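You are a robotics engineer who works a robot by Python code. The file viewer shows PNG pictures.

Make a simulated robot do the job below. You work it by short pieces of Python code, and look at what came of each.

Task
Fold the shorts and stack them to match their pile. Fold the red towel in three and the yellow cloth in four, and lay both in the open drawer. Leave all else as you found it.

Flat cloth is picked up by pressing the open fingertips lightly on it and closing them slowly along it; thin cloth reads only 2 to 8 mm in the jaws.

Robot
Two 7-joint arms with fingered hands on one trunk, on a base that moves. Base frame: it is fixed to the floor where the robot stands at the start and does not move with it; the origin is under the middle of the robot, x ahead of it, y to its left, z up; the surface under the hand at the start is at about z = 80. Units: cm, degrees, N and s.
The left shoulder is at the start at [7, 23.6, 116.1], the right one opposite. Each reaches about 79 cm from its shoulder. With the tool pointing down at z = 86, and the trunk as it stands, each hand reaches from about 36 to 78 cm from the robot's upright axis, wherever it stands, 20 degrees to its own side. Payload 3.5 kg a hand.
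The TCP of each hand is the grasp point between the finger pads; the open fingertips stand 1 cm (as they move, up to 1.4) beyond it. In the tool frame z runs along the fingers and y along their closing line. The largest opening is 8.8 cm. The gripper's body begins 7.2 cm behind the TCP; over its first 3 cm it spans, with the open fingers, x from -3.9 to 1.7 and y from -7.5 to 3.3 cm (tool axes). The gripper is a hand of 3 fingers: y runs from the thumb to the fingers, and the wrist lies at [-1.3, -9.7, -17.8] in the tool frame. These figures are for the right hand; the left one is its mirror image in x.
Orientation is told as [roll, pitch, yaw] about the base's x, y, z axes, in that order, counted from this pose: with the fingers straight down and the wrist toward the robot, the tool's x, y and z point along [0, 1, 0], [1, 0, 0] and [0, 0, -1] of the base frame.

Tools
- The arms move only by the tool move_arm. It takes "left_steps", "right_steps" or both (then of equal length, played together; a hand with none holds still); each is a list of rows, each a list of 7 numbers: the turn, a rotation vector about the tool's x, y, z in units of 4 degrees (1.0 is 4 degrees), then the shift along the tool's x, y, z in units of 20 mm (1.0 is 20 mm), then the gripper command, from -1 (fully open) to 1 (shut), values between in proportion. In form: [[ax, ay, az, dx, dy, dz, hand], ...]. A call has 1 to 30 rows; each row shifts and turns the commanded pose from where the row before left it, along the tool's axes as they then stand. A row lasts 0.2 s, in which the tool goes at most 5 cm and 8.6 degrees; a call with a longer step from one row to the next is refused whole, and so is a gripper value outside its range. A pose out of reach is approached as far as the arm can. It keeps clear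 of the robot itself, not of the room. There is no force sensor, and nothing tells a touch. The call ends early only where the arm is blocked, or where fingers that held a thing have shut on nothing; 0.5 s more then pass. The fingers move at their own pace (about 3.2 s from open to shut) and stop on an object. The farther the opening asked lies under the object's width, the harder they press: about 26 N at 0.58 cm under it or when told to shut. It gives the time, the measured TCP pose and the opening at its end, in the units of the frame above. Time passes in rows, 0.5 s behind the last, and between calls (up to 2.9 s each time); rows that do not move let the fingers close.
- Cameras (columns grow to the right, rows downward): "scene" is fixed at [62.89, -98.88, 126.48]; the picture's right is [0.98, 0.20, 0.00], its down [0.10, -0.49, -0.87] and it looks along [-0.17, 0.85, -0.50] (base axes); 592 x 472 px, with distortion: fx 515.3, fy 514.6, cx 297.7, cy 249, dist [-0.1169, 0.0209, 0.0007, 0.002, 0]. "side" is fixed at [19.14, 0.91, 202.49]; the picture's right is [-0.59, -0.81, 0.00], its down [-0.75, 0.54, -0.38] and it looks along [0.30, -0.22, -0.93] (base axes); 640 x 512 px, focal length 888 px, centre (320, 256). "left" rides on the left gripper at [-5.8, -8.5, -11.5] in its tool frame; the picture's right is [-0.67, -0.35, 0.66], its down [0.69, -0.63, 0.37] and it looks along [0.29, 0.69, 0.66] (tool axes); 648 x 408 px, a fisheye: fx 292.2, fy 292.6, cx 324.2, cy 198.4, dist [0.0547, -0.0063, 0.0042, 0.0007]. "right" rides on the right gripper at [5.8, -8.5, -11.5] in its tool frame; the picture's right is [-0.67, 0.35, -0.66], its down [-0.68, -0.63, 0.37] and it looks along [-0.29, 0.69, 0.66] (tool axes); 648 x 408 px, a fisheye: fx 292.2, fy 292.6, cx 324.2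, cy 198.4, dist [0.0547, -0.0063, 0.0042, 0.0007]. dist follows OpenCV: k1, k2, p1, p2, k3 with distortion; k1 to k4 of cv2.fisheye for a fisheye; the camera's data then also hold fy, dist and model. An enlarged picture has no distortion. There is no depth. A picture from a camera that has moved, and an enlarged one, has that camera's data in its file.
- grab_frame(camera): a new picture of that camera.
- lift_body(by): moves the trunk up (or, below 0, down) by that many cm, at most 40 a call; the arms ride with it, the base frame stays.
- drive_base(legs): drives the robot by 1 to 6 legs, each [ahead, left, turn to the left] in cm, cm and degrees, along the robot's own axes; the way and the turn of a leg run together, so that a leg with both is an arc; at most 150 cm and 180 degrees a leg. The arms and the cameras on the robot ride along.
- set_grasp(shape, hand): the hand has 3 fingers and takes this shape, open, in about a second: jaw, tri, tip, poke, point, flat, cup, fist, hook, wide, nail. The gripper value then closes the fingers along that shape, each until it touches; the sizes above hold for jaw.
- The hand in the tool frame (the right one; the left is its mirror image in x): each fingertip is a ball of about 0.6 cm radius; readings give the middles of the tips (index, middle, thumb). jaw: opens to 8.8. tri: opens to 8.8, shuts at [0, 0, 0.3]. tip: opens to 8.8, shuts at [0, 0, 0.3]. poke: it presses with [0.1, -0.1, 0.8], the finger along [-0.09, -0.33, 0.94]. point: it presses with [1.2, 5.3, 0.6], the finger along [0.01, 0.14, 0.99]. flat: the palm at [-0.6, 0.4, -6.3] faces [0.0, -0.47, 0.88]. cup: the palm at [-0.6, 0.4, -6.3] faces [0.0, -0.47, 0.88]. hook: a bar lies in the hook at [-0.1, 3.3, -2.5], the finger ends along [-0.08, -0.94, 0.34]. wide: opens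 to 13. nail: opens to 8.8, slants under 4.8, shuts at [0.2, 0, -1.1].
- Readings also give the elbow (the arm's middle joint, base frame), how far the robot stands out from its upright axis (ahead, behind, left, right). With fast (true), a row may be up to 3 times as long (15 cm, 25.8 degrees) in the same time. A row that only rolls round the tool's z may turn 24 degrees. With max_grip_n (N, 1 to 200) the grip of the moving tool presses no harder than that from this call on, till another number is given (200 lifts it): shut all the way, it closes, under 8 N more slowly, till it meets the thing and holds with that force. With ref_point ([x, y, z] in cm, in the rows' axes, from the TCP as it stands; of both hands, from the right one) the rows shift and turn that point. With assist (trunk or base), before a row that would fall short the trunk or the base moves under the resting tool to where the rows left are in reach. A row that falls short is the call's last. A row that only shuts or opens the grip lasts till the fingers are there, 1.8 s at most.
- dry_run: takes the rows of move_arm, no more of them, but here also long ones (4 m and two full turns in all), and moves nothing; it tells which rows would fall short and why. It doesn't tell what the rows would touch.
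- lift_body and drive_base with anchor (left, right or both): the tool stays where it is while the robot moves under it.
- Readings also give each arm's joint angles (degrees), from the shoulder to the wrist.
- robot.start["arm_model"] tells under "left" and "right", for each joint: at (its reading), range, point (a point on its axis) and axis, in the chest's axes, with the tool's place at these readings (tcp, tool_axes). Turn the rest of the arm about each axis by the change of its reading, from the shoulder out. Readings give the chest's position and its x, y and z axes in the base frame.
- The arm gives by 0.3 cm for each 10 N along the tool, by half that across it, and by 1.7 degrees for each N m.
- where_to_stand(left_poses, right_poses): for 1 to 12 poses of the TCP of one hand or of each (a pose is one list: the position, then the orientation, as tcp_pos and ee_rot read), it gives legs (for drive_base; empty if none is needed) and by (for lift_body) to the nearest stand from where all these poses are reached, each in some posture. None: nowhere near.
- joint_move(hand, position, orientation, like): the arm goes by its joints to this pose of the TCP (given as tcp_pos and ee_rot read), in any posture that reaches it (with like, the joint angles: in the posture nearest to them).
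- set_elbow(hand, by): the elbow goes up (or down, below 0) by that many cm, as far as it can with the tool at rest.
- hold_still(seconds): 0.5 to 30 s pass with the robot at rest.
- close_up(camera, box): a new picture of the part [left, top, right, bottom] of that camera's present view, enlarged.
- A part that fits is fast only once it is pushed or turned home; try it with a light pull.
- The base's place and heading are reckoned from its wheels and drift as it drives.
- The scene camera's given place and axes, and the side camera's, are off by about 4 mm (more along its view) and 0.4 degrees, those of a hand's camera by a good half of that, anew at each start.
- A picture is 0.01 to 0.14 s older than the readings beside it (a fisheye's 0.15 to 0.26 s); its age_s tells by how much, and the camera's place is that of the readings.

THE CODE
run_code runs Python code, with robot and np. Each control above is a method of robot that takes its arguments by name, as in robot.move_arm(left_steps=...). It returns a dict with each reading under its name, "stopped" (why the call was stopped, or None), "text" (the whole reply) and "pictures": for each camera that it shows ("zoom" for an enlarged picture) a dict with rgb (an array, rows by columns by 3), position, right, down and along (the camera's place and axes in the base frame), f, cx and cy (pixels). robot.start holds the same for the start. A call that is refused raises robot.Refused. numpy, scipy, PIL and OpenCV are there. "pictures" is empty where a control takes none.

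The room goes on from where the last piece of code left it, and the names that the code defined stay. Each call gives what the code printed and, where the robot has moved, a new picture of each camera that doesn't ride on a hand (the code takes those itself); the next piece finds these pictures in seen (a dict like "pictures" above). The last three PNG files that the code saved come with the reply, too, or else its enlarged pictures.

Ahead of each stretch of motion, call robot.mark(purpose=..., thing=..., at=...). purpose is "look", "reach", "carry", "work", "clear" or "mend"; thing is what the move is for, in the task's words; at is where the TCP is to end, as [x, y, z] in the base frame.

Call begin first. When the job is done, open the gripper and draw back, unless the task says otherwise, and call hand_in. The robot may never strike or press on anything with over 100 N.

Request:
begin()

```text
The code runs in /workdir/runs/start0.
time_s: 0.0
left_tcp_pos: [55.96, 4.19, 104.51]
left_ee_rot: [0.1, 0.0, -0.1]
left_opening: 8.78
left_shape: jaw
left_fingertips: [[-0.51, 4.89, 0.26], [0.9, 5.09, 0.31], [-0.03, -5.0, 0.1]]
left_joint angles: [72.8, 22.8, -32.1, 96.7, 83.5, -138.6, 105.5]
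left_elbow: [35.5, 26.9, 106.4]
right_tcp_pos: [39.84, -37.06, 91.38]
right_ee_rot: [0.0, 0.2, 0.1]
right_opening: 8.78
right_shape: jaw
right_fingertips: [[0.59, 4.93, 0.26], [-0.95, 4.94, 0.33], [0.03, -5.0, 0.14]]
right_joint angles: [-4.3, 101.0, -6.5, 131.7, 65.6, -52.5, 74.9]
right_elbow: [8.1, -53.7, 119.9]
trunk travel left (down, up): [-23.1, 22.3]
robot x, y, heading: [0.26, -0.43, 0.2]
stands out: [62.0, 23.0, 34.0, 61.0]
chest position: [1.33, -0.16, 115.43]
chest axes: [[0.9908, 0.0002, -0.1354], [0.0, 1.0, 0.0014], [0.1354, -0.0014, 0.9908]]
at 0 s; pictures: scene, side
```

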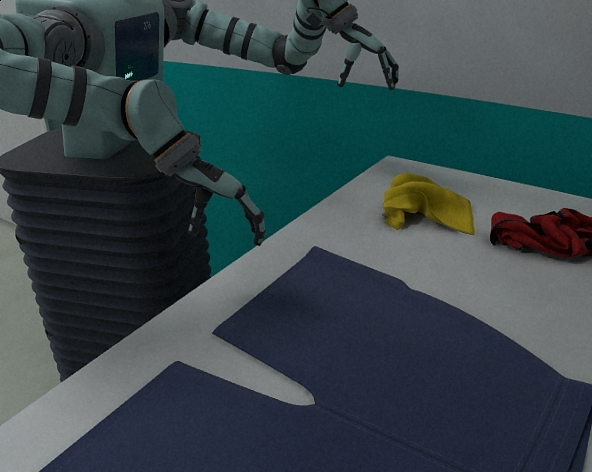

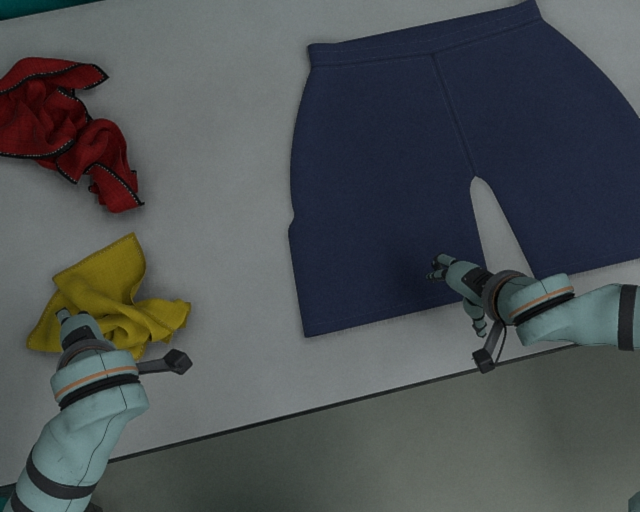

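```python
from PIL import Image
import numpy as np, cv2
print(robot.start.keys())
for k,v in robot.start.items():
    if k not in('pictures','text'): print(k,v)
for c,p in robot.start['pictures'].items():
    print(c,{k:v for k,v in p.items() if k!='rgb'})
for c in ['left','right']:
    r=robot.grab_frame(camera=c)
    p=r['pictures'][c]
    print(c,{k:v for k,v in p.items() if k!='rgb'})
    Image.fromarray(p['rgb']).resize((1296,816),Image.LANCZOS).save(c+'.png')
```

```text
dict_keys(['stopped', 'text', 'time_s', 'left_tcp_pos', 'left_ee_rot', 'left_opening', 'left_shape', 'left_fingertips', 'left_joint angles', 'left_elbow', 'right_tcp_pos', 'right_ee_rot', 'right_opening', 'right_shape', 'right_fingertips', 'right_joint angles', 'right_elbow', 'trunk travel left (down, up)', 'robot x, y, heading', 'stands out', 'chest position', 'chest axes', 'pictures', 'arm_model'])
stopped None
time_s 0.0
left_tcp_pos [55.96, 4.19, 104.51]
left_ee_rot [0.1, 0.0, -0.1]
left_opening 8.78
left_shape jaw
left_fingertips [[-0.51, 4.89, 0.26], [0.9, 5.09, 0.31], [-0.03, -5.0, 0.1]]
left_joint angles [72.8, 22.8, -32.1, 96.7, 83.5, -138.6, 105.5]
left_elbow [35.5, 26.9, 106.4]
right_tcp_pos [39.84, -37.06, 91.38]
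right_ee_rot [0.0, 0.2, 0.1]
right_opening 8.78
right_shape jaw
right_fingertips [[0.59, 4.93, 0.26], [-0.95, 4.94, 0.33], [0.03, -5.0, 0.14]]
right_joint angles [-4.3, 101.0, -6.5, 131.7, 65.6, -52.5, 74.9]
right_elbow [8.1, -53.7, 119.9]
trunk travel left (down, up) [-23.1, 22.3]
robot x, y, heading [0.26, -0.43, 0.2]
stands out [62.0, 23.0, 34.0, 61.0]
chest position [1.33, -0.16, 115.43]
chest axes [[0.9908, 0.0002, -0.1354], [0.0, 1.0, 0.0014], [0.1354, -0.0014, 0.9908]]
arm_model {'left': {'at': [72.76, 22.81, -32.07, 96.66, 83.48, -138.58, 105.52], 'range': [[-66.0, 170.0], [-23.0, 147.0], [-147.0, 147.0], [2.0, 144.0], [-164.0, 164.0], [-164.0, 164.0], [-172.0, 172.0]], 'point': [[3.67, 17.46, 0.06], [5.57, 23.79, 1.4], [14.16, 25.41, -0.86], [35.08, 27.08, -4.4], [39.61, 20.45, 0.84], [43.24, 5.78, 13.07], [47.13, 5.77, 9.18]], 'axis': [[0.0006, -0.9557, -0.2942], [0.2938, -0.2811, 0.9136], [-0.9512, -0.1802, 0.2504], [-0.076, -0.6496, -0.7565], [-0.1867, 0.7545, -0.6292], [-0.9435, 0.2332, -0.2354], [-0.7063, 0.0019, 0.708]], 'slides': [False, False, False, False, False, False, False], 'tcp': [55.29, 4.47, -3.2], 'tool_axes': [[0.0018, 1.0, -0.0009], [0.9904, -0.0016, 0.138], [0.138, -0.0012, -0.9904]]}, 'right': {'at': [-4.26, 101.03, -6.53, 131.65, 65.59, -52.49, 74.91], 'range': [[-66.0, 170.0], [-23.0, 147.0], [-147.0, 147.0], [2.0, 144.0], [-164.0, 164.0], [-164.0, 164.0], [-172.0, 172.0]], 'point': [[3.66, -17.14, 0.11], [3.51, -23.88, 0.13], [3.43, -32.74, 1.87], [6.09, -53.55, 5.42], [14.73, -50.09, 3.09], [29.12, -38.05, -2.0], [32.99, -38.06, -5.91]], 'axis': [[-0.001, -0.9549, 0.2968], [-0.9974, 0.0222, 0.0682], [-0.0087, -0.9812, 0.1929], [0.1842, 0.188, 0.9647], [0.7402, 0.6193, -0.262], [0.9461, -0.2241, 0.234], [0.7041, -0.0009, -0.7101]], 'slides':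 [False, False, False, False, False, False, False], 'tcp': [41.11, -36.81, -18.32], 'tool_axes': [[-0.0009, 1.0, -0.0021], [0.9909, 0.0012, 0.135], [0.135, -0.002, -0.9908]]}}
scene {'position': array([ 62.89, -98.88, 126.48]), 'right': array([0.9808, 0.1951, 0.    ]), 'down': array([ 0.0976, -0.4905, -0.8659]), 'along': array([-0.169 ,  0.8493, -0.5002]), 'f': 515.3, 'cx': 297.7, 'cy': 249.0, 'fy': 514.6, 'dist': array([-0.1169,  0.0209,  0.0007,  0.002 ,  0.    ]), 'model': 'radial', 'age_s': 0.078}
right {'position': array([ 31.28, -31.28, 102.84]), 'right': array([ 0.352 , -0.6698,  0.6537]), 'down': array([-0.6298, -0.6862, -0.364 ]), 'along': array([ 0.6924, -0.2837, -0.6634]), 'f': 292.2, 'cx': 324.2, 'cy': 198.4, 'fy': 292.6, 'dist': array([ 0.0547, -0.0063,  0.0042,  0.0007]), 'model': 'fisheye', 'age_s': 0.177}
left {'position': array([ 47.38,  -1.57, 116.  ]), 'right': array([-0.35  , -0.6685, -0.6562]), 'down': array([-0.6288,  0.6869, -0.3645]), 'along': array([ 0.6944,  0.2851, -0.6607]), 'f': 292.2, 'cx': 324.2, 'cy': 198.4, 'fy': 292.6, 'dist': array([ 0.0547, -0.0063,  0.0042,  0.0007]), 'model': 'fisheye', 'age_s': 0.215}
side {'position': array([ 19.14,   0.91, 202.49]), 'right': array([-0.5873, -0.8094,  0.    ]), 'down': array([-0.7499,  0.5441, -0.3765]), 'along': array([ 0.3047, -0.2211, -0.9264]), 'f': 888.4, 'cx': 320.0, 'cy': 256.0, 'age_s': 0.074}
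left {'position': array([ 47.38,  -1.57, 116.  ]), 'right': array([-0.35  , -0.6685, -0.6562]), 'down': array([-0.6288,  0.6869, -0.3645]), 'along': array([ 0.6944,  0.2851, -0.6607]), 'f': 292.2, 'cx': 324.2, 'cy': 198.4, 'fy': 292.6, 'dist': array([ 0.0547, -0.0063,  0.0042,  0.0007]), 'model': 'fisheye', 'age_s': 0.215}
right {'position': array([ 31.28, -31.28, 102.84]), 'right': array([ 0.352 , -0.6698,  0.6537]), 'down': array([-0.6298, -0.6862, -0.364 ]), 'along': array([ 0.6924, -0.2837, -0.6634]), 'f': 292.2, 'cx': 324.2, 'cy': 198.4, 'fy': 292.6, 'dist': array([ 0.0547, -0.0063,  0.0042,  0.0007]), 'model': 'fisheye', 'age_s': 0.177}
at 0 s; pictures: left.png, right.png
```

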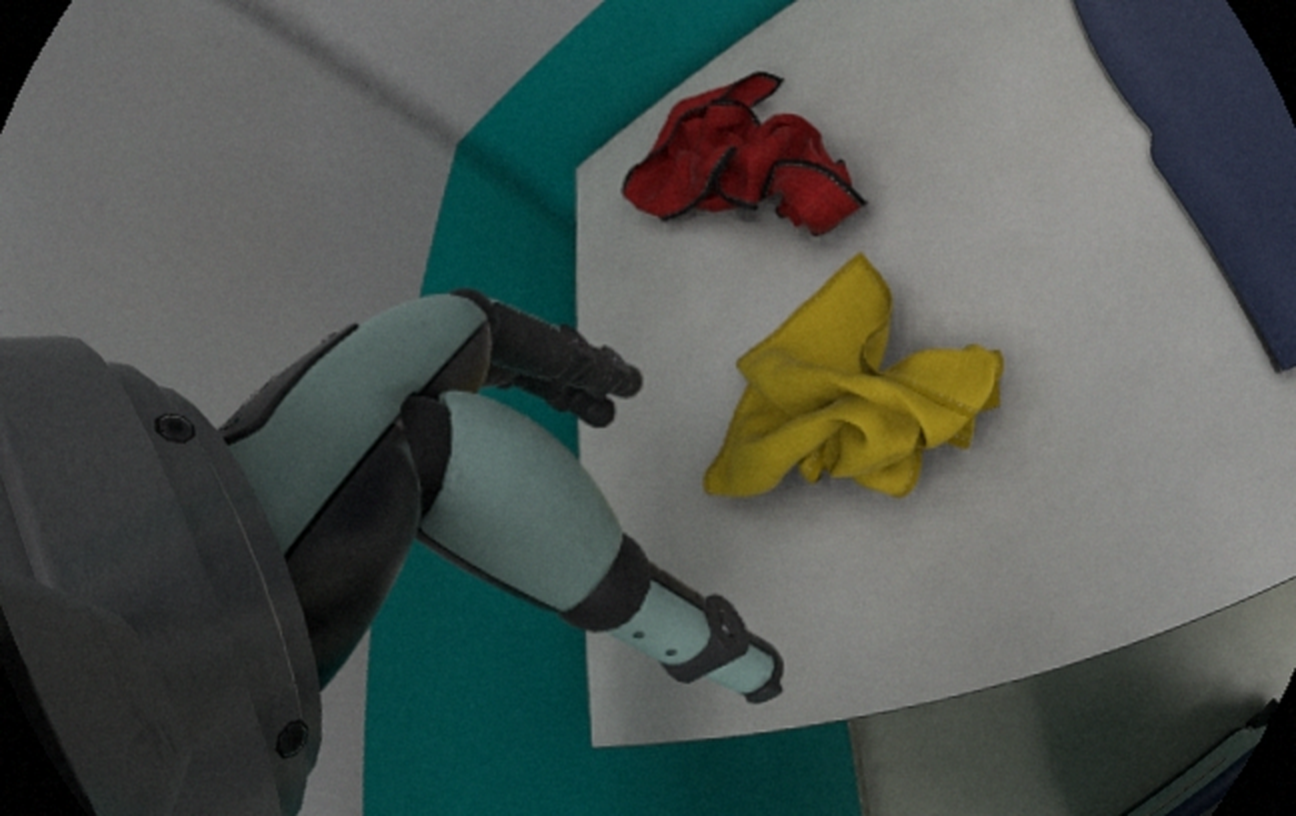

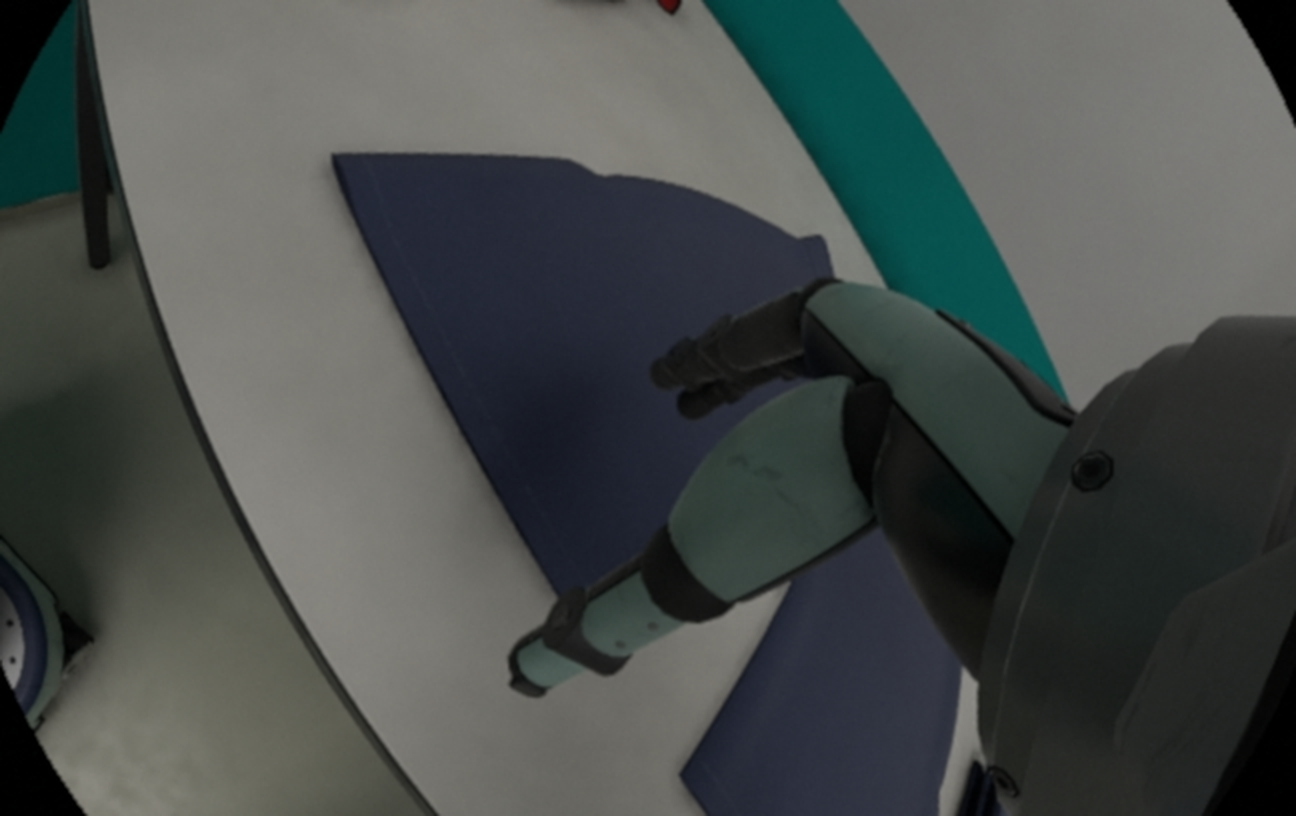

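```python
from scipy.spatial.transform import Rotation as Rot
def proj(p,P):
    P=np.asarray(P,float); d=P-p['position']
    R=np.array([p['right'],p['down'],p['along']])
    c=d@R.T
    x,y,z=c[...,0],c[...,1],c[...,2]
    m=p.get('model'); f=p['f']; fy=p.get('fy',f)
    if m=='fisheye':
        r=np.hypot(x,y); th=np.arctan2(r,z); k=p['dist']
        td=th*(1+k[0]*th**2+k[1]*th**4+k[2]*th**6+k[3]*th**8)
        s=td/np.maximum(r,1e-9); u,v=x*s,y*s; ok=th<1.4
    else:
        ok=z>1e-3; zz=np.where(ok,z,1); u,v=x/zz,y/zz
        if m=='radial':
            k1,k2,p1,p2,k3=p['dist']; r2=u*u+v*v; ok=ok&(r2<1.2)
            q=1+k1*r2+k2*r2**2+k3*r2**3
            u,v=u*q+2*p1*u*v+p2*(r2+2*u*u), v*q+p1*(r2+2*v*v)+2*p2*u*v
    U=np.stack([u*f+p['cx'],v*fy+p['cy']],-1)
    U[~ok]=-1e4
    return U
def ray(p,uv):
    uv=np.asarray(uv,float).reshape(-1,1,2)
    K=np.array([[p['f'],0,p['cx']],[0,p.get('fy',p['f']),p['cy']],[0,0,1]])
    m=p.get('model')
    if m=='fisheye': n=cv2.fisheye.undistortPoints(uv,K,np.array(p['dist'],float))
    elif m=='radial': n=cv2.undistortPointsIter(uv,K,np.array(p['dist'],float),None,None,(3,50,1e-9))
    else: n=(uv-[p['cx'],p['cy']])/[p['f'],p.get('fy',p['f'])]
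    n=n.reshape(-1,2)
    d=n[:,:1]*p['right']+n[:,1:]*p['down']+p['along']
    return d/np.linalg.norm(d,axis=1,keepdims=True)
def bp(p,uv,z=80):
    d=ray(p,uv); t=(z-p['position'][2])/d[:,2]
    return (p['position']+d*t[:,None])
def tri(*obs):
    A=np.zeros((3,3));b=np.zeros(3);L=[]
    for p,uv in obs:
        d=ray(p,uv)[0];M=np.eye(3)-np.outer(d,d);A+=M;b+=M@p['position'];L.append((M,p['position']))
    X=np.linalg.solve(A,b)
    return X.round(2),[round(float(np.linalg.norm(M@(X-o))),2) for M,o in L]
np.set_printoptions(suppress=True,precision=2,linewidth=150)
S0=robot.start['pictures']
sc,sd,cl,cr=S0['scene'],S0['side'],S0['left'],S0['right']
print('hem corner',tri((sc,(316,246)),(sd,(306,337)),(cr,(166,77)),(cl,(640,185))))
print('crotch',tri((sc,(314,403)),(sd,(476,177))))
print('table corner',tri((sc,(388,155)),(cl,(296.5,373))))
print('edge',bp(sd,[(110,460),(300,413),(575,345),(0,19),(90,0)]))
print('edge sc',bp(sc,[(388,155),(200,285),(0,424),(592,197)]))
print('shorts',bp(sd,[(306,337),(308,45),(535,0),(476,177),(536,279),(289,230)]))
print('far corner',bp(cl,[(288.5,83)]))
```

```text
hem corner (array([ 50.54, -19.44,  80.5 ]), [0.2, 0.27, 0.3, 0.23])
crotch (array([ 56.13, -55.61,  79.81]), [0.13, 0.13])
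table corner (array([60.92, 33.47, 80.12]), [0.08, 0.08])
edge [[ 51.95  12.42  80.  ]
 [ 42.01 -12.26  80.  ]
 [ 26.89 -49.77  80.  ]
 [125.37 -10.17  80.  ]
 [119.9  -24.3   80.  ]]
edge sc [[ 60.98  33.93  80.  ]
 [ 33.96 -34.46  80.  ]
 [ 20.8  -67.2   80.  ]
 [108.55  16.62  80.  ]]
shorts [[ 50.45 -19.33  80.  ]
 [ 90.96 -48.76  80.  ]
 [ 75.85 -85.02  80.  ]
 [ 55.94 -55.55  80.  ]
 [ 37.78 -51.93  80.  ]
 [ 65.59 -27.03  80.  ]]
far corner [[131.97   5.73  80.  ]]
at 0 s; pictures: none, as the robot has not moved
```

```python
TH=np.radians(-21.8)
U_=np.array([np.cos(TH),np.sin(TH),0]);V_=np.array([-np.sin(TH),np.cos(TH),0])
def T2B(u,v,z=80): 
    u=np.asarray(u,float);v=np.asarray(v,float)
    return u[...,None]*U_+v[...,None]*V_+np.array([0,0,1.])*z
def B2T(P):
    P=np.asarray(P,float); return np.stack([P@U_,P@V_,P[...,2]],-1)
def ortho(p,u0,u1,v0,v1,s=8,z=80,grid=10,gain=1.3,gamma=0.8):
    # picture: up = +u , left = +v
    W=int((v1-v0)*s);H=int((u1-u0)*s)
    vv,uu=np.meshgrid(v1-(np.arange(W)+.5)/s,u1-(np.arange(H)+.5)/s)
    m=proj(p,T2B(uu,vv,z)).astype(np.float32)
    im=cv2.remap(p['rgb'],m[...,0],m[...,1],cv2.INTER_CUBIC)
    im=np.clip(255*((im/255.)**gamma)*gain,0,255).astype(np.uint8)
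    im=np.ascontiguousarray(im)
    if grid:
        o=im.copy()
        for u in np.arange(np.ceil(u0/grid)*grid,u1,grid):
            y=int((u1-u)*s);cv2.line(o,(0,y),(W,y),(0,255,255),1)
        for v in np.arange(np.ceil(v0/grid)*grid,v1,grid):
            x=int((v1-v)*s);cv2.line(o,(x,0),(x,H),(0,255,255),1)
        im=cv2.addWeighted(im,.75,o,.25,0)
        for u in np.arange(np.ceil(u0/grid)*grid,u1,grid):
            y=int((u1-u)*s);cv2.putText(im,'%g'%u,(2,y-2),0,.45,(255,0,255),1)
        for v in np.arange(np.ceil(v0/grid)*grid,v1,grid):
            x=int((v1-v)*s);cv2.putText(im,'%g'%v,(x+2,12),0,.45,(255,0,255),1)
    return im
def save(im,n): Image.fromarray(im).save(n+'.png')
save(ortho(sd,20,130,-130,60,6),'o1');save(ortho(sc,20,130,-130,60,6),'o2');save(ortho(cr,20,130,-130,60,6),'o3')
print(B2T(bp(sd,[(110,460),(300,413),(575,345),(0,19),(90,0)])))
print(B2T(bp(sc,[(388,155),(200,285),(0,424),(592,197)])))
```

```text
[[ 43.63  30.82  80.  ]
 [ 43.56   4.22  80.  ]
 [ 43.45 -36.23  80.  ]
 [120.18  37.12  80.  ]
 [120.35  21.97  80.  ]]
[[ 44.02  54.15  80.  ]
 [ 44.33 -19.39  80.  ]
 [ 44.27 -54.67  80.  ]
 [ 94.62  55.74  80.  ]]
at 0 s; pictures: o1.png, o2.png, o3.png
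```

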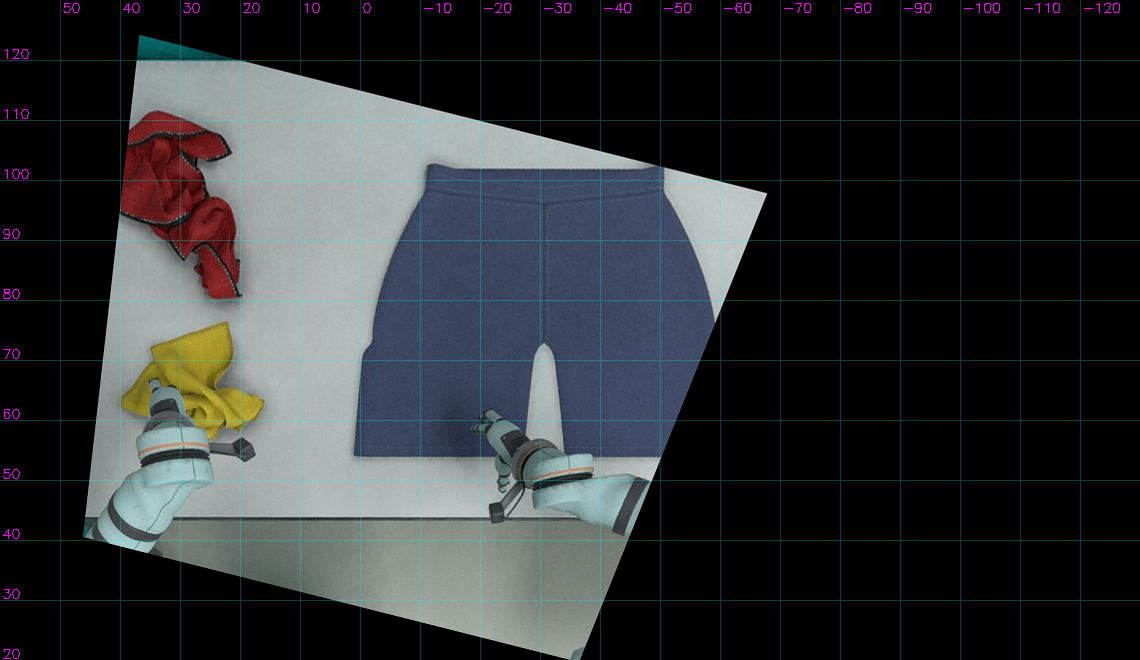

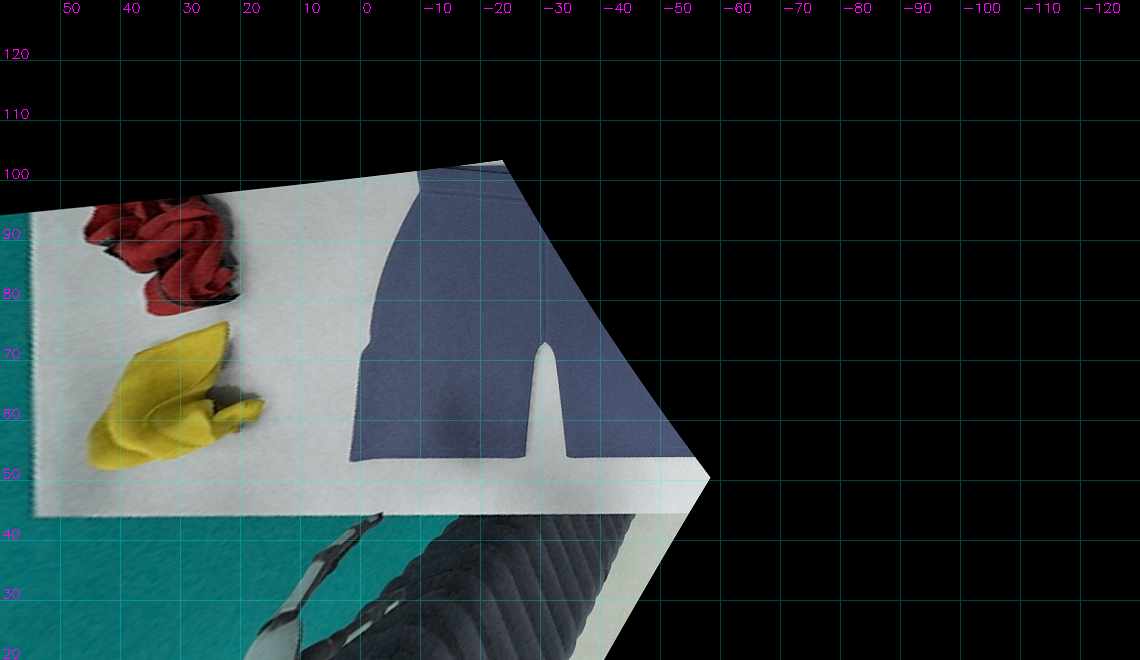

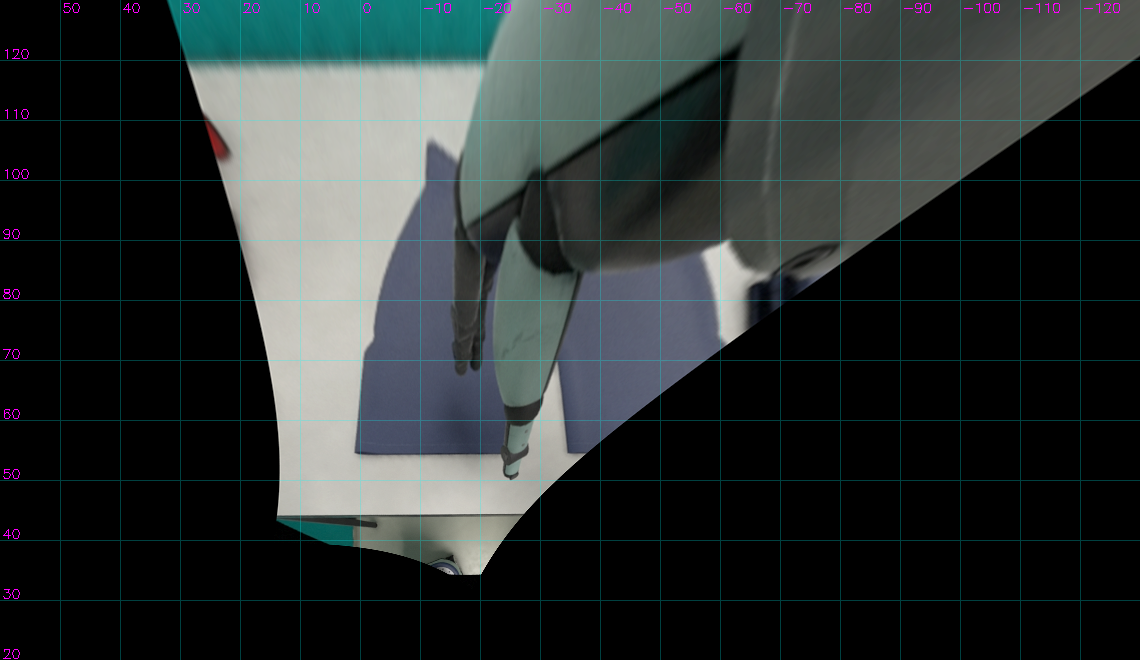

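```python
from scipy.spatial.transform import Slerp
R0=np.array([[0,1,0],[1,0,0],[0,0,-1.]]).T
def RofE(e): return Rot.from_euler('xyz',e,degrees=True).as_matrix()@R0
def EofR(R): return Rot.from_matrix(R@R0.T).as_euler('xyz',degrees=True)
ST=dict(robot.start)
GR={'left':-1.,'right':-1.}
def upd(r):
    for k,v in r.items():
        if k not in('pictures',): ST[k]=v
    return r
def pose(h): return np.array(ST[h+'_tcp_pos'],float),RofE(ST[h+'_ee_rot'])
CAMP={'left':np.array([-5.8,-8.5,-11.5]),'right':np.array([5.8,-8.5,-11.5])}
CAMR={}
for h in('left','right'):
    p,R=pose(h);c=S0[h]
    CAMP[h]=R.T@(c['position']-p);CAMR[h]=np.array([R.T@c[k] for k in('right','down','along')])
def vcam(h,p,R):
    c=dict(S0[h]);c['position']=p+R@CAMP[h]
    for k,a in zip(('right','down','along'),CAMR[h]): c[k]=R@a
    return c
def rows_from(p,R,traj):
    rows=[]
    for q,Q,g in traj:
        rv=Rot.from_matrix(R.T@Q).as_rotvec(degrees=True)/4; d=R.T@(q-p)/2
        rows.append([*map(float,rv),*map(float,d),float(np.clip(g,-1,1))]);p,R=q,Q
    return rows
def seg(p,R,q,Q,n,g):
    s=Slerp([0,1],Rot.from_matrix([R,Q]))
    return [(p+(q-p)*t,s(t).as_matrix(),g) for t in np.arange(1,n+1)/n]
def ang(R,Q): return np.degrees(Rot.from_matrix(R.T@Q).magnitude())
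def show(r=None):
    r=r or ST
    print('t',r['time_s'],'stop',r['stopped'])
    for h in('left','right'):
        print(h,'T',B2T(r[h+'_tcp_pos']),'B',r[h+'_tcp_pos'],r[h+'_ee_rot'],'open',r[h+'_opening'],'J',r[h+'_joint angles'],'elb',B2T(r[h+'_elbow']))
    print('base',r['robot x, y, heading'],B2T([*r['robot x, y, heading'][:2],0]),r['stands out'],'chest',r['chest position'],r['trunk travel left (down, up)'])
def RY(yaw,pitch=0,roll=0): return RofE([roll,pitch,yaw])
pts={'pileFL':T2B(55,-65,83),'pileBL':T2B(90,-65,83),'pileFR':T2B(55,-95,83),'pileBR':T2B(90,-95,83),'tabR':T2B(44,-120,80),'floorR':T2B(0,-100,40),'floorR2':T2B(20,-160,50),'floorR3':T2B(-30,-100,50)}
for yaw,pit in[(-60,0),(-90,-20),(-110,-20),(-100,-35)]:
    c=vcam('right',np.array([35,-55,115.]),RY(yaw,pit))
    print(yaw,pit,{k:proj(c,v[None])[0].round().astype(int).tolist() for k,v in pts.items()})
p,R=pose('right')
for yaw,pit in[(-90,-20),(-100,-35)]:
    print(robot.dry_run(right_steps=rows_from(p,R,seg(p,R,np.array([35,-55,115.]),RY(yaw,pit),14,-1)))['text'])
```

```text
-60 0 {'pileFL': [314, 285], 'pileBL': [295, 132], 'pileFR': [401, 278], 'pileBR': [375, 162], 'tabR': [441, 307], 'floorR': [334, 440], 'floorR2': [431, 353], 'floorR3': [365, 514]}
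-90 -20 {'pileFL': [239, 274], 'pileBL': [151, 131], 'pileFR': [304, 230], 'pileBR': [235, 132], 'tabR': [344, 240], 'floorR': [315, 397], 'floorR2': [349, 282], 'floorR3': [378, 439]}
-110 -20 {'pileFL': [204, 238], 'pileBL': [80, 106], 'pileFR': [256, 176], 'pileBR': [168, 84], 'tabR': [296, 176], 'floorR': [293, 331], 'floorR2': [303, 213], 'floorR3': [358, 358]}
-100 -35 {'pileFL': [186, 302], 'pileBL': [72, 158], 'pileFR': [239, 248], 'pileBR': [156, 154], 'tabR': [278, 253], 'floorR': [279, 416], 'floorR2': [285, 295], 'floorR3': [351, 442]}
every row is in reach
right fingertips at the last pose, as now bent (base frame): [[35.3, -59.6, 116.7], [33.9, -59.7, 116.6], [34.8, -50.3, 113.4]]
every row is in reach
right fingertips at the last pose, as now bent (base frame): [[34.6, -59.1, 117.8], [33.2, -59.0, 117.8], [35.5, -51.0, 112.2]]
at 0 s; pictures: scene, side
```

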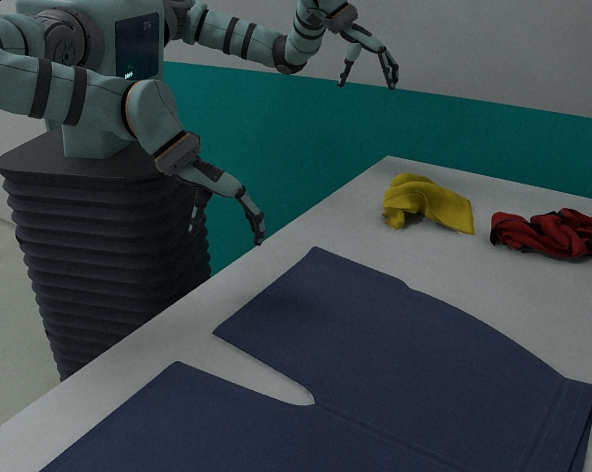

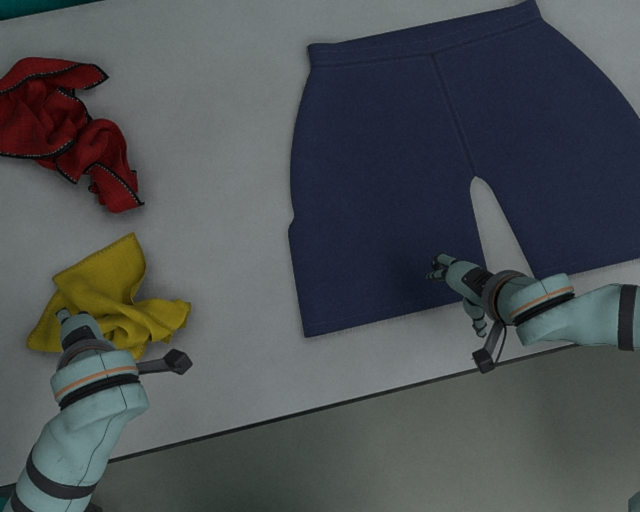

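```python
def grab(c,name=None,scale=2,gain=1.25):
    p=robot.grab_frame(camera=c)['pictures'][c]
    if name:
        im=np.clip(255*((p['rgb']/255.)**0.8)*gain,0,255).astype(np.uint8)
        Image.fromarray(im).resize((int(im.shape[1]*scale),int(im.shape[0]*scale)),Image.LANCZOS).save(name+'.png')
    return p
robot.mark(purpose='look',thing='the pile of shorts and the open drawer',at=[35,-55,115])
p,R=pose('right')
r=upd(robot.move_arm(right_steps=rows_from(p,R,seg(p,R,np.array([35,-55,115.]),RY(-95,-18),13,-1))));show()
cr1=grab('right','right')
save(ortho(cr1,-20,130,-200,0,6),'o1')
```

```text
t 3.6 stop None
left T [ 50.43  24.67 104.53] B [55.99, 4.18, 104.53] [0.2, 0.0, -0.1] open 8.78 J [72.8, 22.7, -32.1, 96.6, 83.5, -138.7, 105.5] elb [ 22.97  38.16 106.4 ]
right T [ 52.91 -38.09 115.06] B [34.98, -55.01, 115.06] [-0.1, -17.9, -95.0] open 8.78 J [14.8, 137.8, -11.8, 115.5, 120.5, -113.7, 154.4] elb [ 23.43 -38.66 137.1 ]
base [0.26, -0.43, 0.2] [ 0.4 -0.3  0. ] [62.0, 23.0, 34.0, 61.0] chest [1.34, -0.14, 115.43] [-23.1, 22.3]
at 4 s; pictures: scene, side, right.png, o1.png
```

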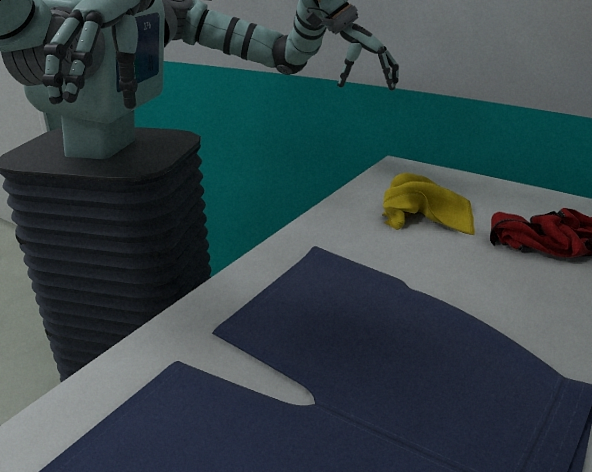

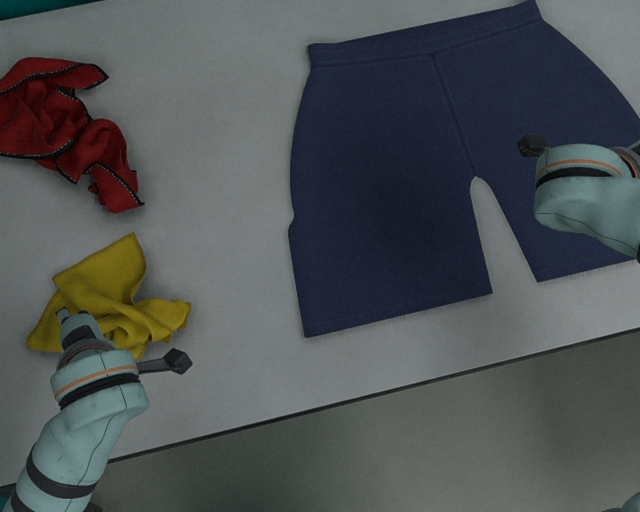

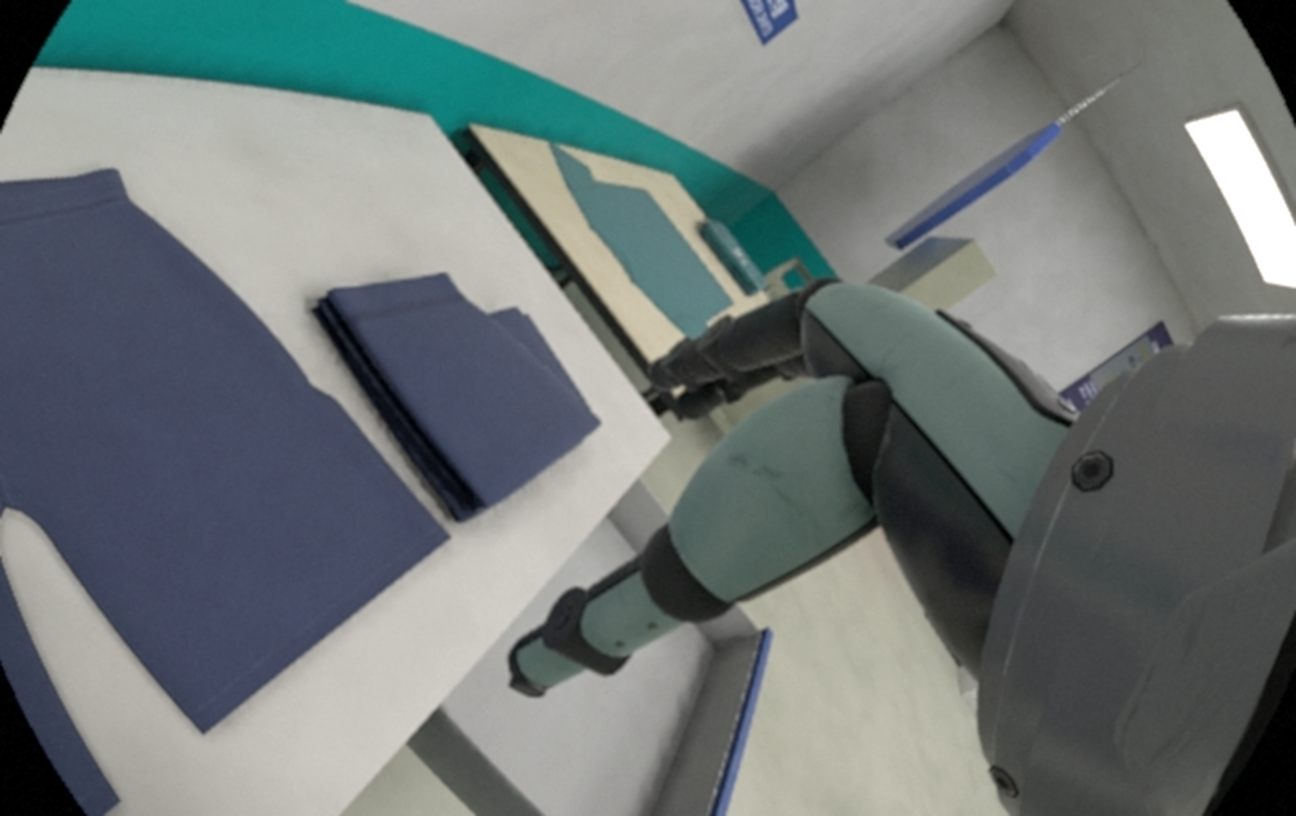

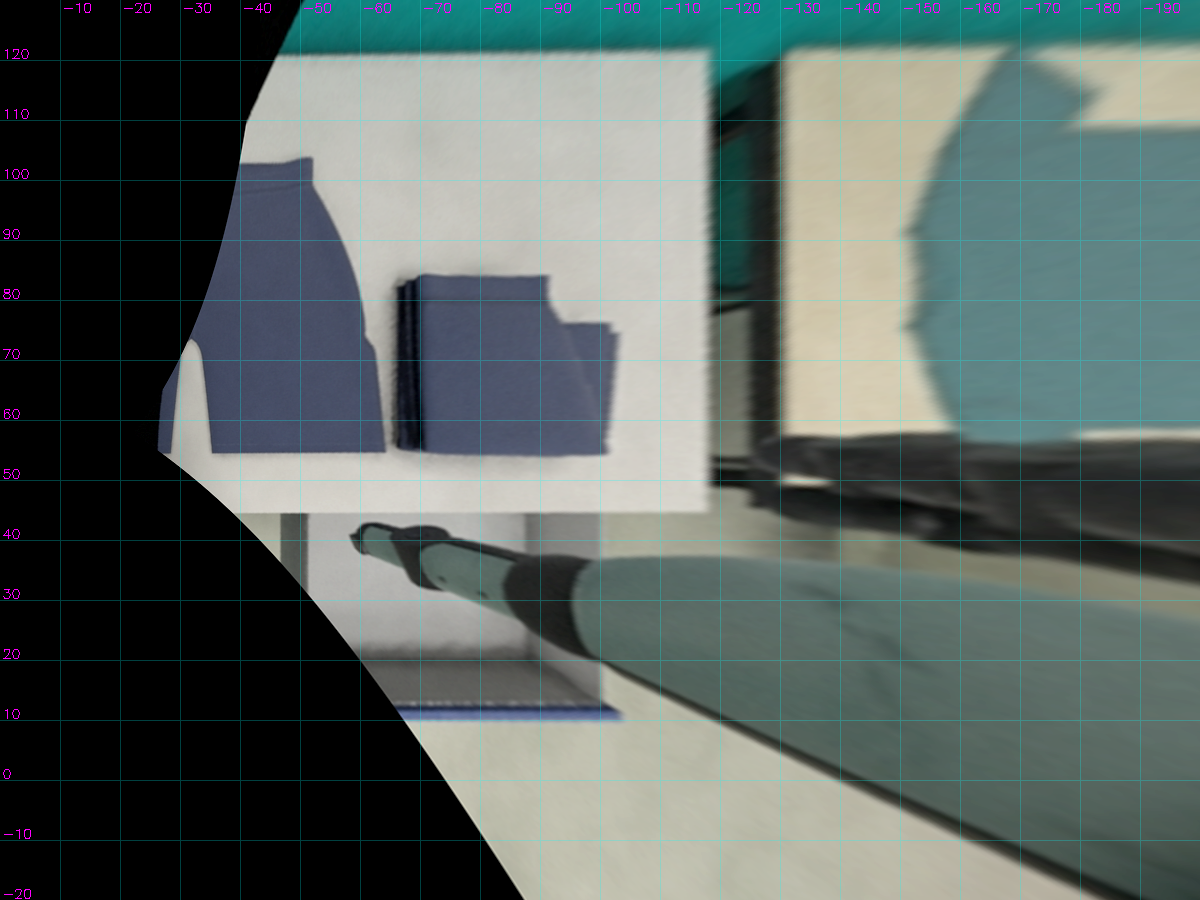

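```python
def zoom(c,box,name=None,gain=1.4,gamma=0.75):
    p=robot.close_up(camera=c,box=list(box))['pictures']['zoom']
    if name: save(np.clip(255*((p['rgb']/255.)**gamma)*gain,0,255).astype(np.uint8),name)
    return p
z1=zoom('right',(140,120,320,275),'z1',1.6)
print({k:v for k,v in z1.items() if k!='rgb'},z1['rgb'].shape)
save(ortho(z1,45,95,-110,-55,18,z=83,grid=5,gain=1.6),'o1')
z2=zoom('right',(170,220,420,408),'z2',1.1)
print(B2T(cr1['position']))
```

```text
{'position': array([ 41.76, -43.94, 123.31]), 'right': array([-0.68, -0.07,  0.73]), 'down': array([-0.64,  0.54, -0.54]), 'along': array([-0.36, -0.84, -0.41]), 'f': 908.2, 'cx': 660.8, 'cy': 327.1, 'age_s': 0.193} (648, 648, 3)
[ 55.09 -25.29 123.31]
at 4 s; pictures: z1.png, o1.png, z2.png
```

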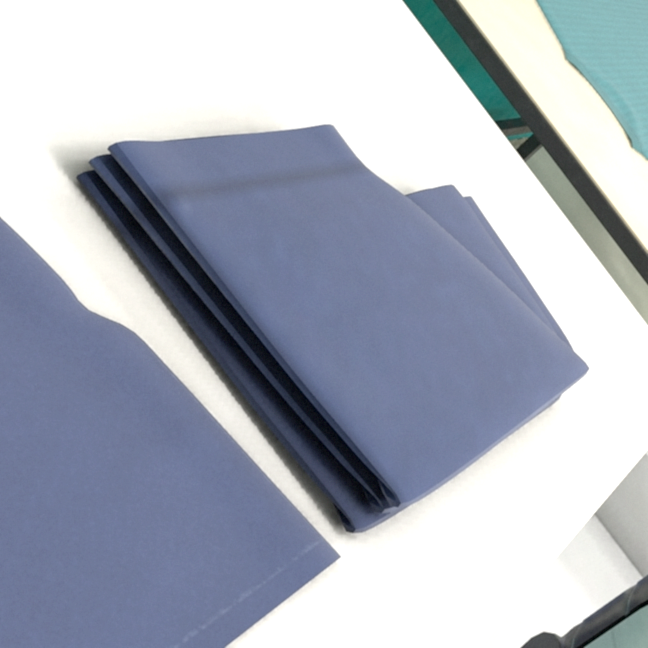

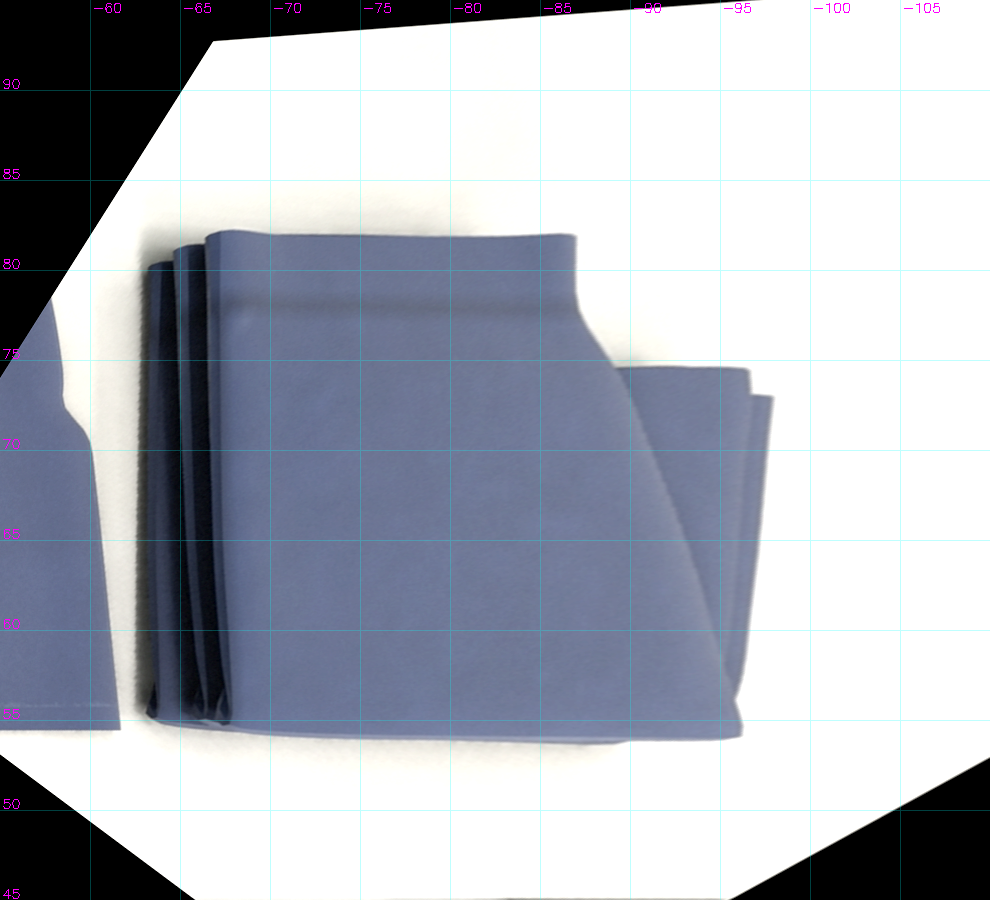

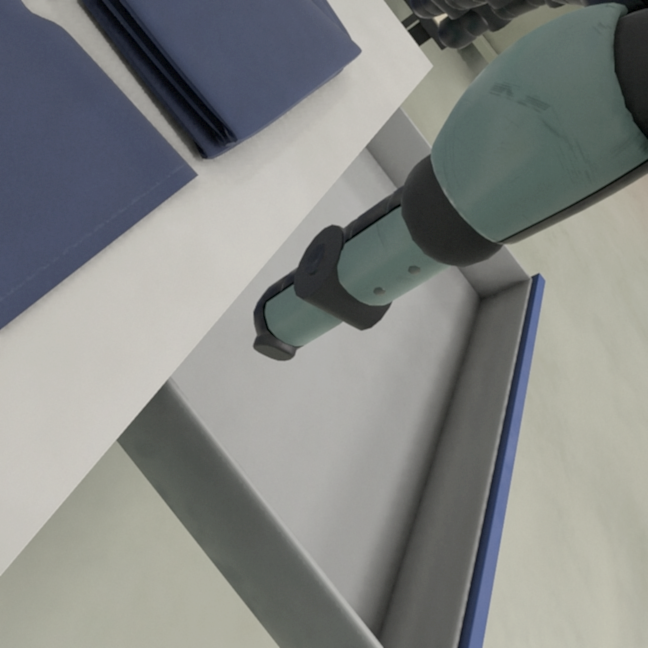

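```python
za=zoom('side',(0,30,200,230),'z1',1.5)
zb=zoom('left',(340,110,520,270),'z2',1.3)
zc=zoom('scene',(0,100,260,400),'z3',2.0)
```

```text
at 4 s; pictures: z1.png, z2.png, z3.png
```

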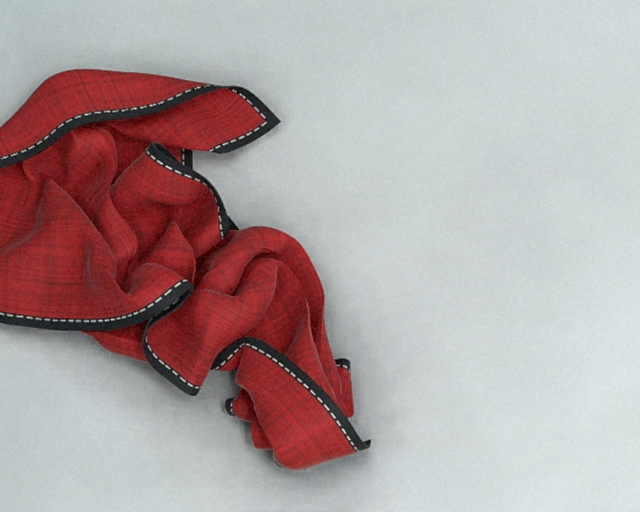

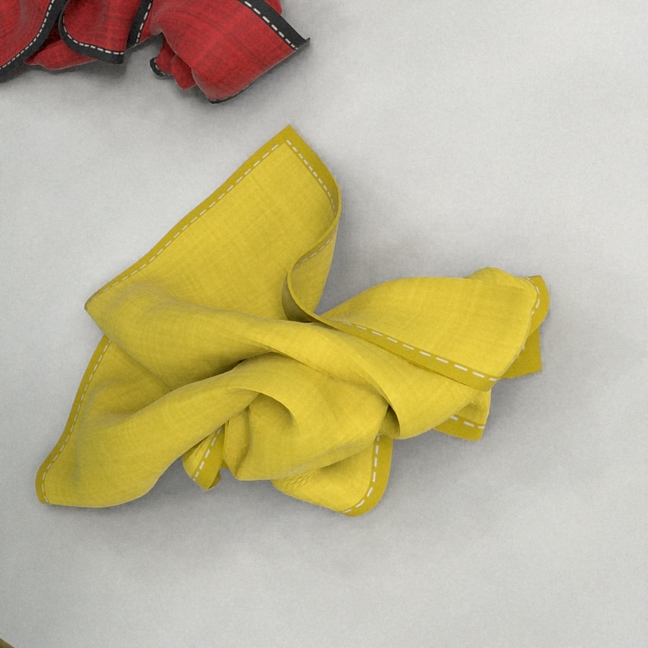

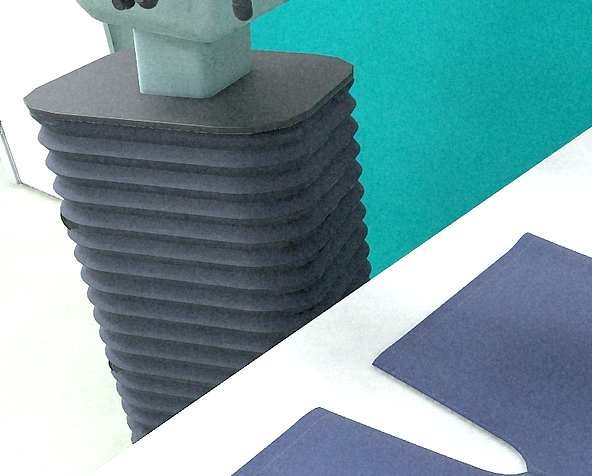

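```python
zd=zoom('left',(300,20,450,130),'z1',1.5)
ze=zoom('scene',(370,150,490,250),'z2',1.5)
zf=zoom('scene',(480,180,592,280),'z3',1.8)
```

```text
at 4 s; pictures: z1.png, z2.png, z3.png
```

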